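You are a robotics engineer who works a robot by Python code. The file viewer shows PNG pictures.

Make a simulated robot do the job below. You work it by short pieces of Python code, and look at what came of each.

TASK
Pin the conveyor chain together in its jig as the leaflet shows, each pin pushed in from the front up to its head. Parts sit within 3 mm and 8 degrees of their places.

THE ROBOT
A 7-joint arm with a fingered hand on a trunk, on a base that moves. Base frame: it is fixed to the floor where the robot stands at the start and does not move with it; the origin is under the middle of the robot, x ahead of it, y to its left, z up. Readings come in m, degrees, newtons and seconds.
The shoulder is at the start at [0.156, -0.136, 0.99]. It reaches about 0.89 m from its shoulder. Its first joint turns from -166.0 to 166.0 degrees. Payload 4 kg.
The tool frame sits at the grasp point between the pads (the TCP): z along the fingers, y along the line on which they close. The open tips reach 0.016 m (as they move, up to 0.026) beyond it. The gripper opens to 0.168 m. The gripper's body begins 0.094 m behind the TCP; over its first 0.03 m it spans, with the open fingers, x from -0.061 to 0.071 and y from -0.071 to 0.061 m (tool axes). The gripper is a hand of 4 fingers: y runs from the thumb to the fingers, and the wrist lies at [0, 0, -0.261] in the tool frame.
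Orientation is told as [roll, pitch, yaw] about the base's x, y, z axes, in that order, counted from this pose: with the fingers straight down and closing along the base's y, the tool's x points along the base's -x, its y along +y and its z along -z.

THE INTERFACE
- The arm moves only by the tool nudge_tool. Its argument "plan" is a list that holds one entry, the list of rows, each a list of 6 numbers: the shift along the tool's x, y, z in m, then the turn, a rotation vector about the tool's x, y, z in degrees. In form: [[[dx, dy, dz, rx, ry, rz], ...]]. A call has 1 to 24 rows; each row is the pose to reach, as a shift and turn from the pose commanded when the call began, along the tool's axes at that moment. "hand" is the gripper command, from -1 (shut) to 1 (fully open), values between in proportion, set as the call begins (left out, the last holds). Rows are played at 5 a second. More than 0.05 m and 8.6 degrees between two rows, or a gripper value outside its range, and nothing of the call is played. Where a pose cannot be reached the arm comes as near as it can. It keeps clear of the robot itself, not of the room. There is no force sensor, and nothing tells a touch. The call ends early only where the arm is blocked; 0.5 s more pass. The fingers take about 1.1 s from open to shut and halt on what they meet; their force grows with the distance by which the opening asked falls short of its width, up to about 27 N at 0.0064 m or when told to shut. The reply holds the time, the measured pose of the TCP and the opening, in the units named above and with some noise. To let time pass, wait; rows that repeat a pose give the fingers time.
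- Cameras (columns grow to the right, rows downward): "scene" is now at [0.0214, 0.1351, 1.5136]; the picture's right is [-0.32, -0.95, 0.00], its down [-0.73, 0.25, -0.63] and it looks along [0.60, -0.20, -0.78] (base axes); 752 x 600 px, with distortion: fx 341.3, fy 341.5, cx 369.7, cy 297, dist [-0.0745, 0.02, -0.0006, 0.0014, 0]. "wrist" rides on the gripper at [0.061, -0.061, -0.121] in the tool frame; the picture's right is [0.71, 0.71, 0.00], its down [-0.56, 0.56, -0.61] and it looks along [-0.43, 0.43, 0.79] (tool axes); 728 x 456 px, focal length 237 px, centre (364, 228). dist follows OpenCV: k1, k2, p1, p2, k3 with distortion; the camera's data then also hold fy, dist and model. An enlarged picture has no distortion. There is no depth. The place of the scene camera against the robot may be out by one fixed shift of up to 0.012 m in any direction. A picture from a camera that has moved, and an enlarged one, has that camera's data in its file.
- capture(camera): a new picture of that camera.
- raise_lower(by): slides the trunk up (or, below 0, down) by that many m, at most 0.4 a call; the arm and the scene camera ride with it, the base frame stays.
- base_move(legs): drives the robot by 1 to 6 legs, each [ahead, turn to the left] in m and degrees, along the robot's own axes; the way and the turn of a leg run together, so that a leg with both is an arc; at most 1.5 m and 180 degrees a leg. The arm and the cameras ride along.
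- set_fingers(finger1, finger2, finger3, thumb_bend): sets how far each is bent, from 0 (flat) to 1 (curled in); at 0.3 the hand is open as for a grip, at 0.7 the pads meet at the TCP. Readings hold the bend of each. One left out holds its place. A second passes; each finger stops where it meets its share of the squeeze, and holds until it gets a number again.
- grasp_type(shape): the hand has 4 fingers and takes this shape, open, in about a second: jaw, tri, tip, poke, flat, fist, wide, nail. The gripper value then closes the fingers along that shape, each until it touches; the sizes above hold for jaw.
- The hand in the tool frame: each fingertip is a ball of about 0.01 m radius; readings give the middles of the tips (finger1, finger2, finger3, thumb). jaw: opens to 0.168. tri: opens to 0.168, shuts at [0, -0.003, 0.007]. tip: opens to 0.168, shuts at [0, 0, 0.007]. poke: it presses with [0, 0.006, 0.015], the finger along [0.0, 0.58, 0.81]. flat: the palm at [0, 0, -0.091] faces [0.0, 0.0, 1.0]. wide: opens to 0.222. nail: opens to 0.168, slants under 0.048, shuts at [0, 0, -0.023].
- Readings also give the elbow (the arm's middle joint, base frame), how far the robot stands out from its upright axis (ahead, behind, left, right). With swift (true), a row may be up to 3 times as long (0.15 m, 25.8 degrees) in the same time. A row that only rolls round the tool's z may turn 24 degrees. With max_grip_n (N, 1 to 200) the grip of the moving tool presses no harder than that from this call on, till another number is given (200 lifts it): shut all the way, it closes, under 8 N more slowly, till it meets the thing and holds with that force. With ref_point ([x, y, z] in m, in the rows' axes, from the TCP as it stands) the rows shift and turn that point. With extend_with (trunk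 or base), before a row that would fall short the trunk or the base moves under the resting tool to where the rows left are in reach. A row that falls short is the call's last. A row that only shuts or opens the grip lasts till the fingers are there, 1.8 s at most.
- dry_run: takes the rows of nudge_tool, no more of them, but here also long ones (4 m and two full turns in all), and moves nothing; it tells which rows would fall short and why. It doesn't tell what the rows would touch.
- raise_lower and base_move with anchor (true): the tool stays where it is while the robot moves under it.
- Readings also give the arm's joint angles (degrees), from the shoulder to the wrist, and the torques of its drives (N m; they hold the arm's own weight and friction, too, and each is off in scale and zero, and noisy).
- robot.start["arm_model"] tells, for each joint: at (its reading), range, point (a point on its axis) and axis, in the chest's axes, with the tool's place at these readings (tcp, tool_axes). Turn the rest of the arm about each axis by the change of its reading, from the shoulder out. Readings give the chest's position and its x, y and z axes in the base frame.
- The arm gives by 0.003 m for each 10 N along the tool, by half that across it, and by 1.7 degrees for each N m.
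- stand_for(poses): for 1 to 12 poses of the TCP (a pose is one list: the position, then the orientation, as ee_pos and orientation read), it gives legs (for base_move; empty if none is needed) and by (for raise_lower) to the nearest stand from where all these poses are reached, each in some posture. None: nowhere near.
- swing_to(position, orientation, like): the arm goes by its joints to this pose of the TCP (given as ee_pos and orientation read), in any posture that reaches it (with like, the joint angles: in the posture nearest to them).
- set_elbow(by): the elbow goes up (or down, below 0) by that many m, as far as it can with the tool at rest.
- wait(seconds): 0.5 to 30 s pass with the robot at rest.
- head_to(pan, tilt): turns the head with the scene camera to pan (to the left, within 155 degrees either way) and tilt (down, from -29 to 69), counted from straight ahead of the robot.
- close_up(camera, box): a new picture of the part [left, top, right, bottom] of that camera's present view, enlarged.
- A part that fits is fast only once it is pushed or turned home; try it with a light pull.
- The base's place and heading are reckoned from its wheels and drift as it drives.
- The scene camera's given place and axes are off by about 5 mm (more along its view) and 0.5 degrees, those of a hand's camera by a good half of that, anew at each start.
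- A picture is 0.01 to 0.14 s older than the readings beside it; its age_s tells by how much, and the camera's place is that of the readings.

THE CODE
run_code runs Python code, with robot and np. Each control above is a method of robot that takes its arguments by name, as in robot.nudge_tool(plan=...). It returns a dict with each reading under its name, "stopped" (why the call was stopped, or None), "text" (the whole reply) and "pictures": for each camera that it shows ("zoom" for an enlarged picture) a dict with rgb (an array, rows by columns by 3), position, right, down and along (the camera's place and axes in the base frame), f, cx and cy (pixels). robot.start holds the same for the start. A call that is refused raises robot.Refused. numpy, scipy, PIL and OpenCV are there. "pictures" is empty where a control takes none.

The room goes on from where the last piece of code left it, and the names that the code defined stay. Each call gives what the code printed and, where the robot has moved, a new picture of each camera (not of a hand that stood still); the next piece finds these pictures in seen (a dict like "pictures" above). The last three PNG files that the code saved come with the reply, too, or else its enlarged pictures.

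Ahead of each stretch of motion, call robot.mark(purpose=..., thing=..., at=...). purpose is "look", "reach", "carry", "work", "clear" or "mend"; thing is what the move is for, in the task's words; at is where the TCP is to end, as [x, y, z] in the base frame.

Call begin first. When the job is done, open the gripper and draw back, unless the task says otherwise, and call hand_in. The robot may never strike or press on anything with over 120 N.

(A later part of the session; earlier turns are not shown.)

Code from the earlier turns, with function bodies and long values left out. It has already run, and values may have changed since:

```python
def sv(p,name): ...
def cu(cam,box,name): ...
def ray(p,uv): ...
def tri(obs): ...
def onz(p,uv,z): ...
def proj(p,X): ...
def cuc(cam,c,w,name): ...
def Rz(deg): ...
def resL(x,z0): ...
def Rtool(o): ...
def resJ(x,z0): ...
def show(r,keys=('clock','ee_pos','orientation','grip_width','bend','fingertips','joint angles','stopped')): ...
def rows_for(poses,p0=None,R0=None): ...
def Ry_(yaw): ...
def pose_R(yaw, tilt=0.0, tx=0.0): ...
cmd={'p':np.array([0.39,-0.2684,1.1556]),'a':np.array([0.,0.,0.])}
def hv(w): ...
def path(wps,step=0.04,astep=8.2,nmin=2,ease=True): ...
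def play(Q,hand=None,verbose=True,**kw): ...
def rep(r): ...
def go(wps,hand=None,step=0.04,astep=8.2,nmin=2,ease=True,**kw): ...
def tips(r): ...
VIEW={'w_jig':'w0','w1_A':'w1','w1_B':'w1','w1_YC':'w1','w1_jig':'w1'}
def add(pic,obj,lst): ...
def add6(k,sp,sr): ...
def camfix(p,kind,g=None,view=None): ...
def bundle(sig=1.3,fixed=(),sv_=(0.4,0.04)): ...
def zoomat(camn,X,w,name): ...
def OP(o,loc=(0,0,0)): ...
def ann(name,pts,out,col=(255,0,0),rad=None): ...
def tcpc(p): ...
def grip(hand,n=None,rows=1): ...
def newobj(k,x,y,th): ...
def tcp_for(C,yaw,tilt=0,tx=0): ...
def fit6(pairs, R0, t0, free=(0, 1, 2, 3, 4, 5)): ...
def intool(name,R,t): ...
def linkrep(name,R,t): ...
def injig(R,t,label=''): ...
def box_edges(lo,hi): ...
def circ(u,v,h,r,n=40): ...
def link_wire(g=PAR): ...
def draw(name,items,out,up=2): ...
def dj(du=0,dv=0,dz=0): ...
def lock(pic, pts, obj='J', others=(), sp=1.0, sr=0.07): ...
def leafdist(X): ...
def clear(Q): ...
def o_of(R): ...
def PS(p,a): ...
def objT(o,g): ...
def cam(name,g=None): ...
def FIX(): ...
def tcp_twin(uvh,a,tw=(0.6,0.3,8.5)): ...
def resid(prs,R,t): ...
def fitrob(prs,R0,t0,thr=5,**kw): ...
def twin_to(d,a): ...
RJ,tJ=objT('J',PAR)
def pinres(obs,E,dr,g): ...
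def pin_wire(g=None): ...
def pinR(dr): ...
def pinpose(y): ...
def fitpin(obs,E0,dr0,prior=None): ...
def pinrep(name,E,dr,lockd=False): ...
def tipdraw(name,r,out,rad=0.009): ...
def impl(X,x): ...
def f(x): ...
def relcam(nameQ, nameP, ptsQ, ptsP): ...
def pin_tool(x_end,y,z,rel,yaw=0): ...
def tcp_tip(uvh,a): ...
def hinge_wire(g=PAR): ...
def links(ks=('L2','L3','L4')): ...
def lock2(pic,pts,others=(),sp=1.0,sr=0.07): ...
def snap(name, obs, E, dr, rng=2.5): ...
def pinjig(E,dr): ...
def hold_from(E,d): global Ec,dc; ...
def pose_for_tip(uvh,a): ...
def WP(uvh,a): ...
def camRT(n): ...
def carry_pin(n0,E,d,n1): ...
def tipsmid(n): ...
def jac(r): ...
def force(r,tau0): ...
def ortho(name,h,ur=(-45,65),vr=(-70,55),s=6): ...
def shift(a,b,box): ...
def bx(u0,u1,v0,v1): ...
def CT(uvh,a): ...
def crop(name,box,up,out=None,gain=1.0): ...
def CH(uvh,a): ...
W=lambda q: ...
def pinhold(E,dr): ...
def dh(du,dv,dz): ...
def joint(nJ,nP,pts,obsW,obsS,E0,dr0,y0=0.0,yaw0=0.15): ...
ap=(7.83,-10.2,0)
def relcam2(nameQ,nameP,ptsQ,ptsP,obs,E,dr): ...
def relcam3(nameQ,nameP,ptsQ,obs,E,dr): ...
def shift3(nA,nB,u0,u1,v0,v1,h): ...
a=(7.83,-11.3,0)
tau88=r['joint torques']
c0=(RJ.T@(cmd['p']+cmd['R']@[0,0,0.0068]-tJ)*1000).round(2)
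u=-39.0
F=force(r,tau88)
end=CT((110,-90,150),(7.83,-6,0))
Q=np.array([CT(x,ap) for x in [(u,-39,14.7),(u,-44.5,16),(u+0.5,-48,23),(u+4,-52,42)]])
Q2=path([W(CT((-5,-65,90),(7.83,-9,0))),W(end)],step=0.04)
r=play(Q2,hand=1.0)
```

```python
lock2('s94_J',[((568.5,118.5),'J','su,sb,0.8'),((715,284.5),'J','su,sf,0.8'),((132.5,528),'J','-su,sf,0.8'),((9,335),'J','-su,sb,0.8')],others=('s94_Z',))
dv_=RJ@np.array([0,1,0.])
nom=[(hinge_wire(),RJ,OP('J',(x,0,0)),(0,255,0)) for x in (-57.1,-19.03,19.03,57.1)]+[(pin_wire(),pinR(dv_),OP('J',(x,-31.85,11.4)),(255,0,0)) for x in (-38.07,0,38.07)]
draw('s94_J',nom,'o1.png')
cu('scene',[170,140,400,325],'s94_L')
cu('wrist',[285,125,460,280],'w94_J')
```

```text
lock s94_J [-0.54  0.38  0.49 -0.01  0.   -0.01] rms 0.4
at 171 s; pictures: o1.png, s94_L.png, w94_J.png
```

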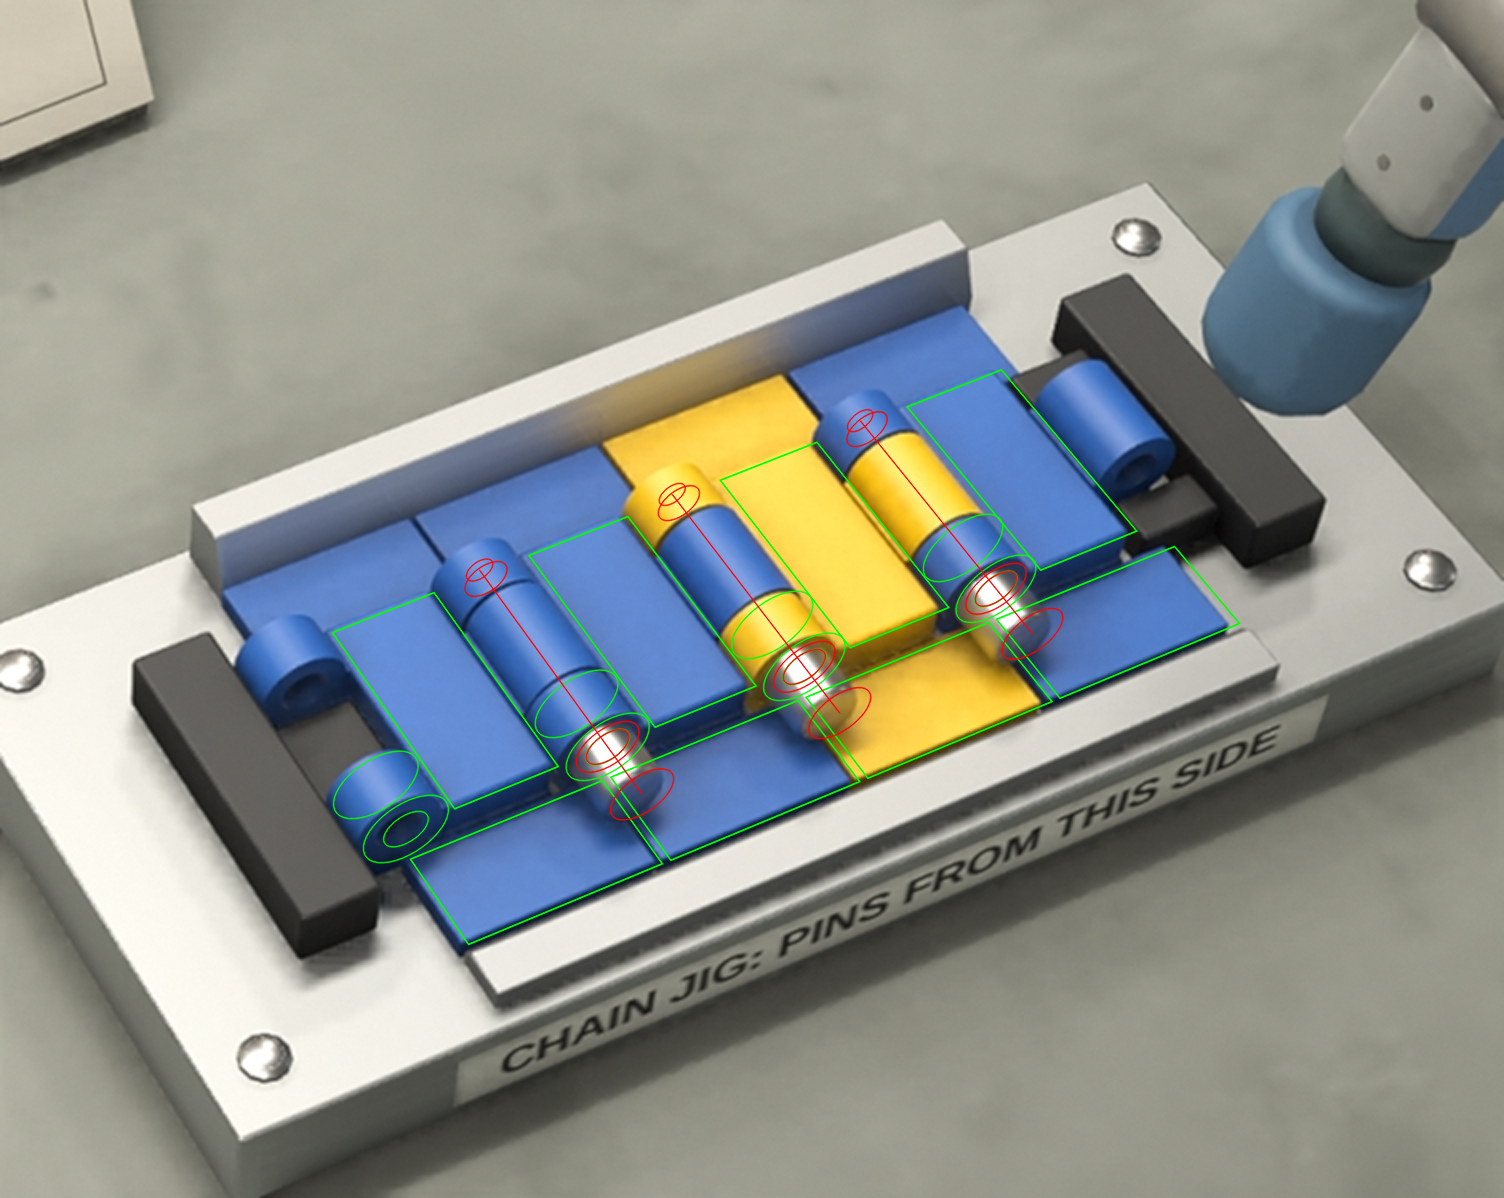

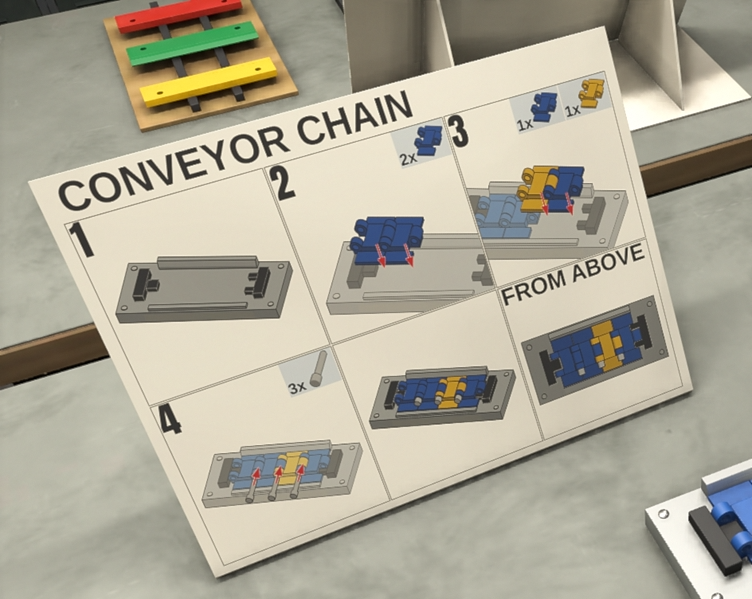

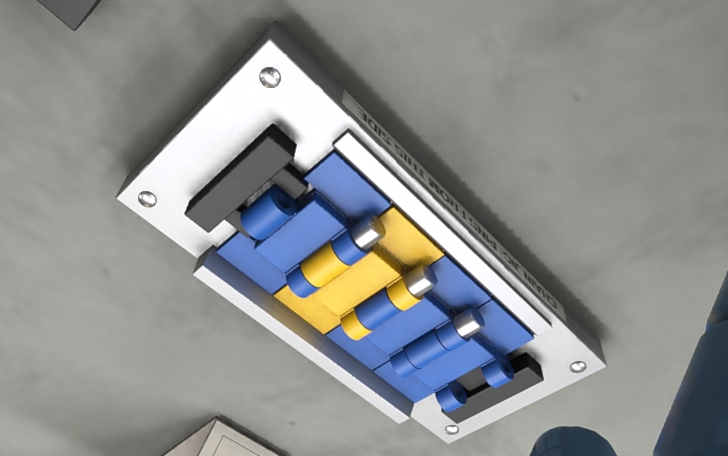

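```python
lock2('w94_J',[((269.5,77),'J','su,sf,0.8'),((147.5,199.5),'J','su,sb,0.8'),((578,367),'J','-su,sf,0.8'),((452.5,429.5),'J','-su,sb,0.8')])
cu('wrist',[345,190,420,250],'w94_Z');VIEW['w94_Z']=VIEW['w94_J']
def show(us,links_u,vv=0.7):
    it=[(hinge_wire(),RJ,OP('J',(x,vv,0)),(0,255,0)) for x in links_u]+[(pin_wire()[:2],pinR(dv_),OP('J',(x,-31.85+vv,11.1)),(255,0,0)) for x in us]
    draw('s94_Z',it,'o1.png');draw('w94_Z',it,'o2.png')
show((-39.2,-1.6,36.4),(-58.0,-20.5,17.2,55.6))
```

```text
lock w94_J [ 0.93  0.48  1.08  0.02 -0.03  0.01] rms 0.32
at 171 s; pictures: w94_Z.png, o1.png, o2.png
```

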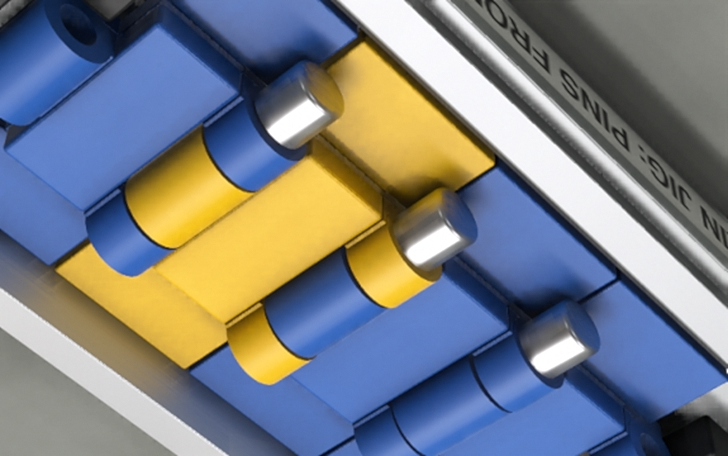

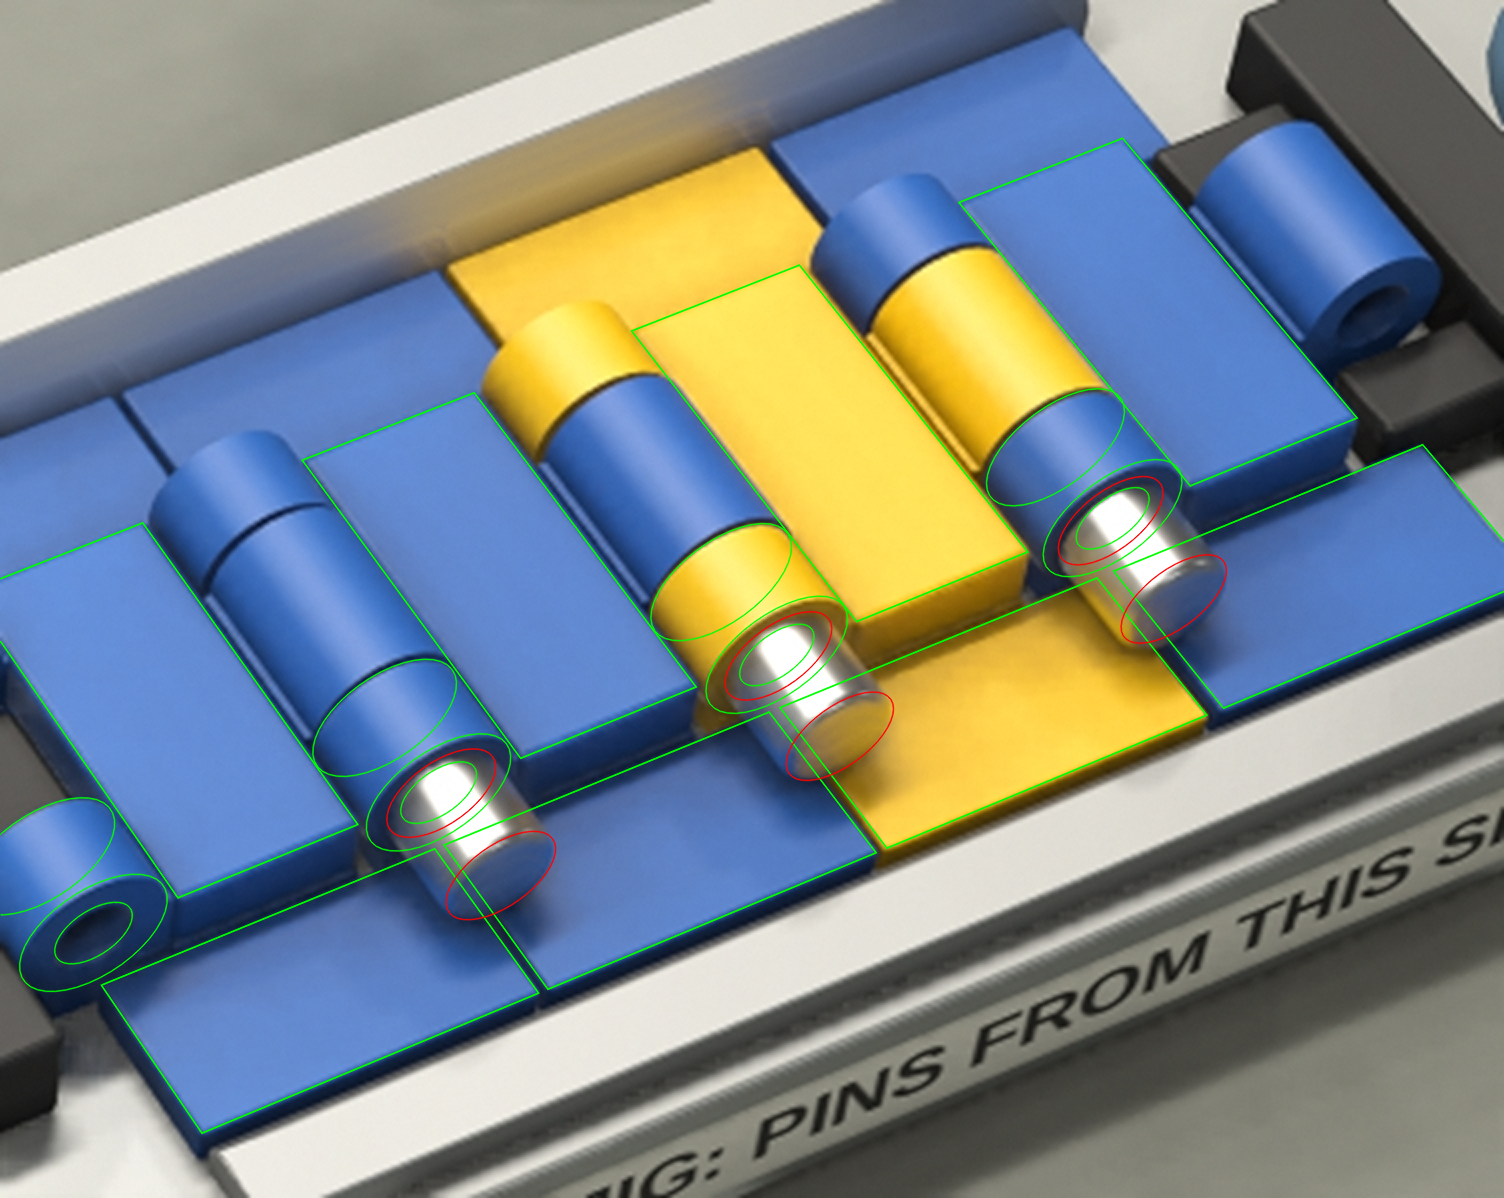

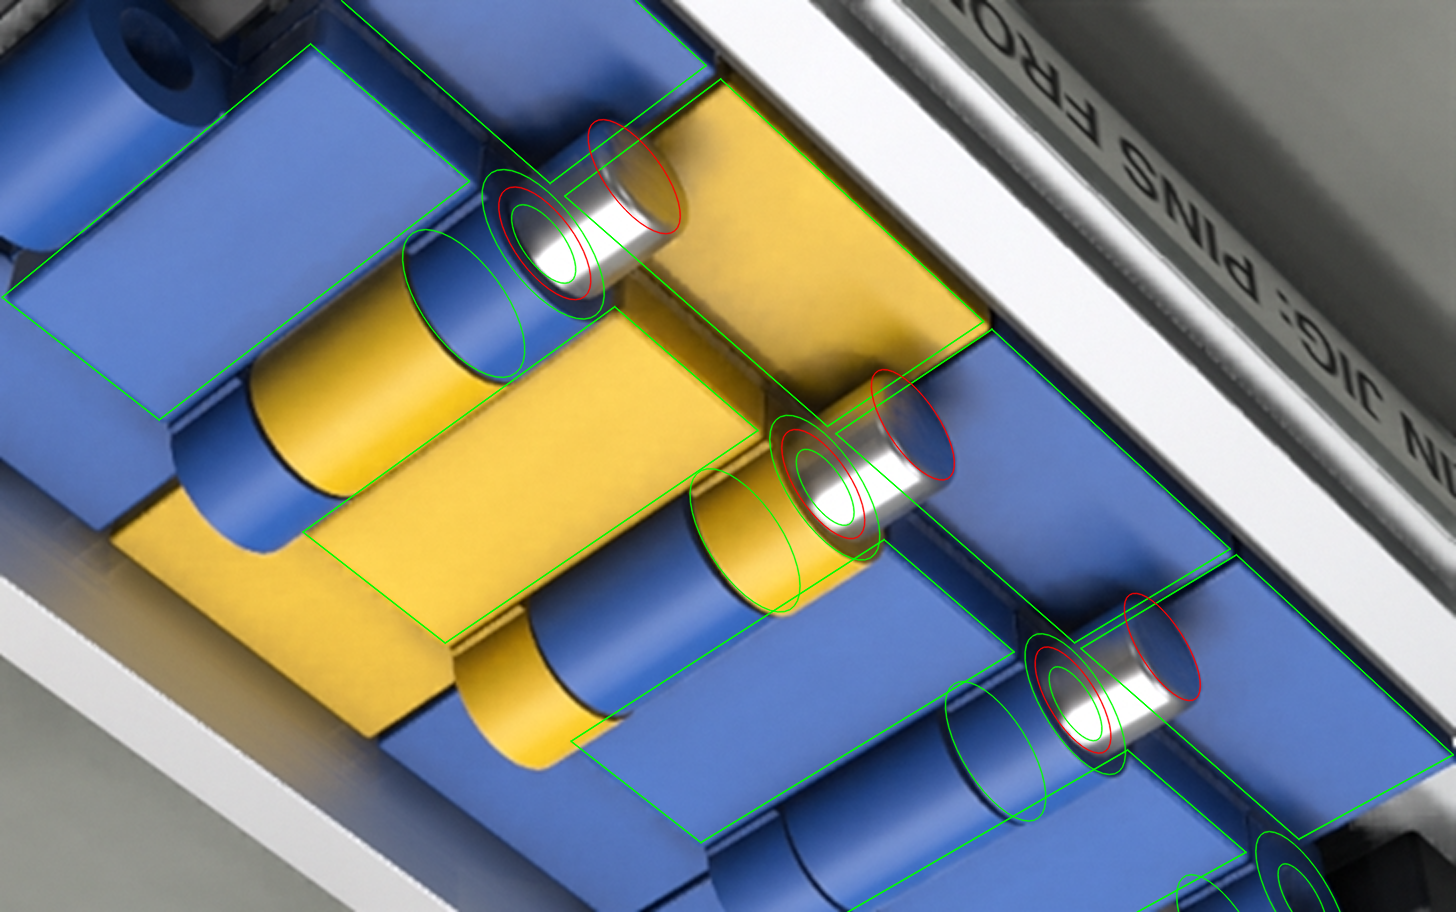

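Request:
hand_in()

```text
Handed in.
```

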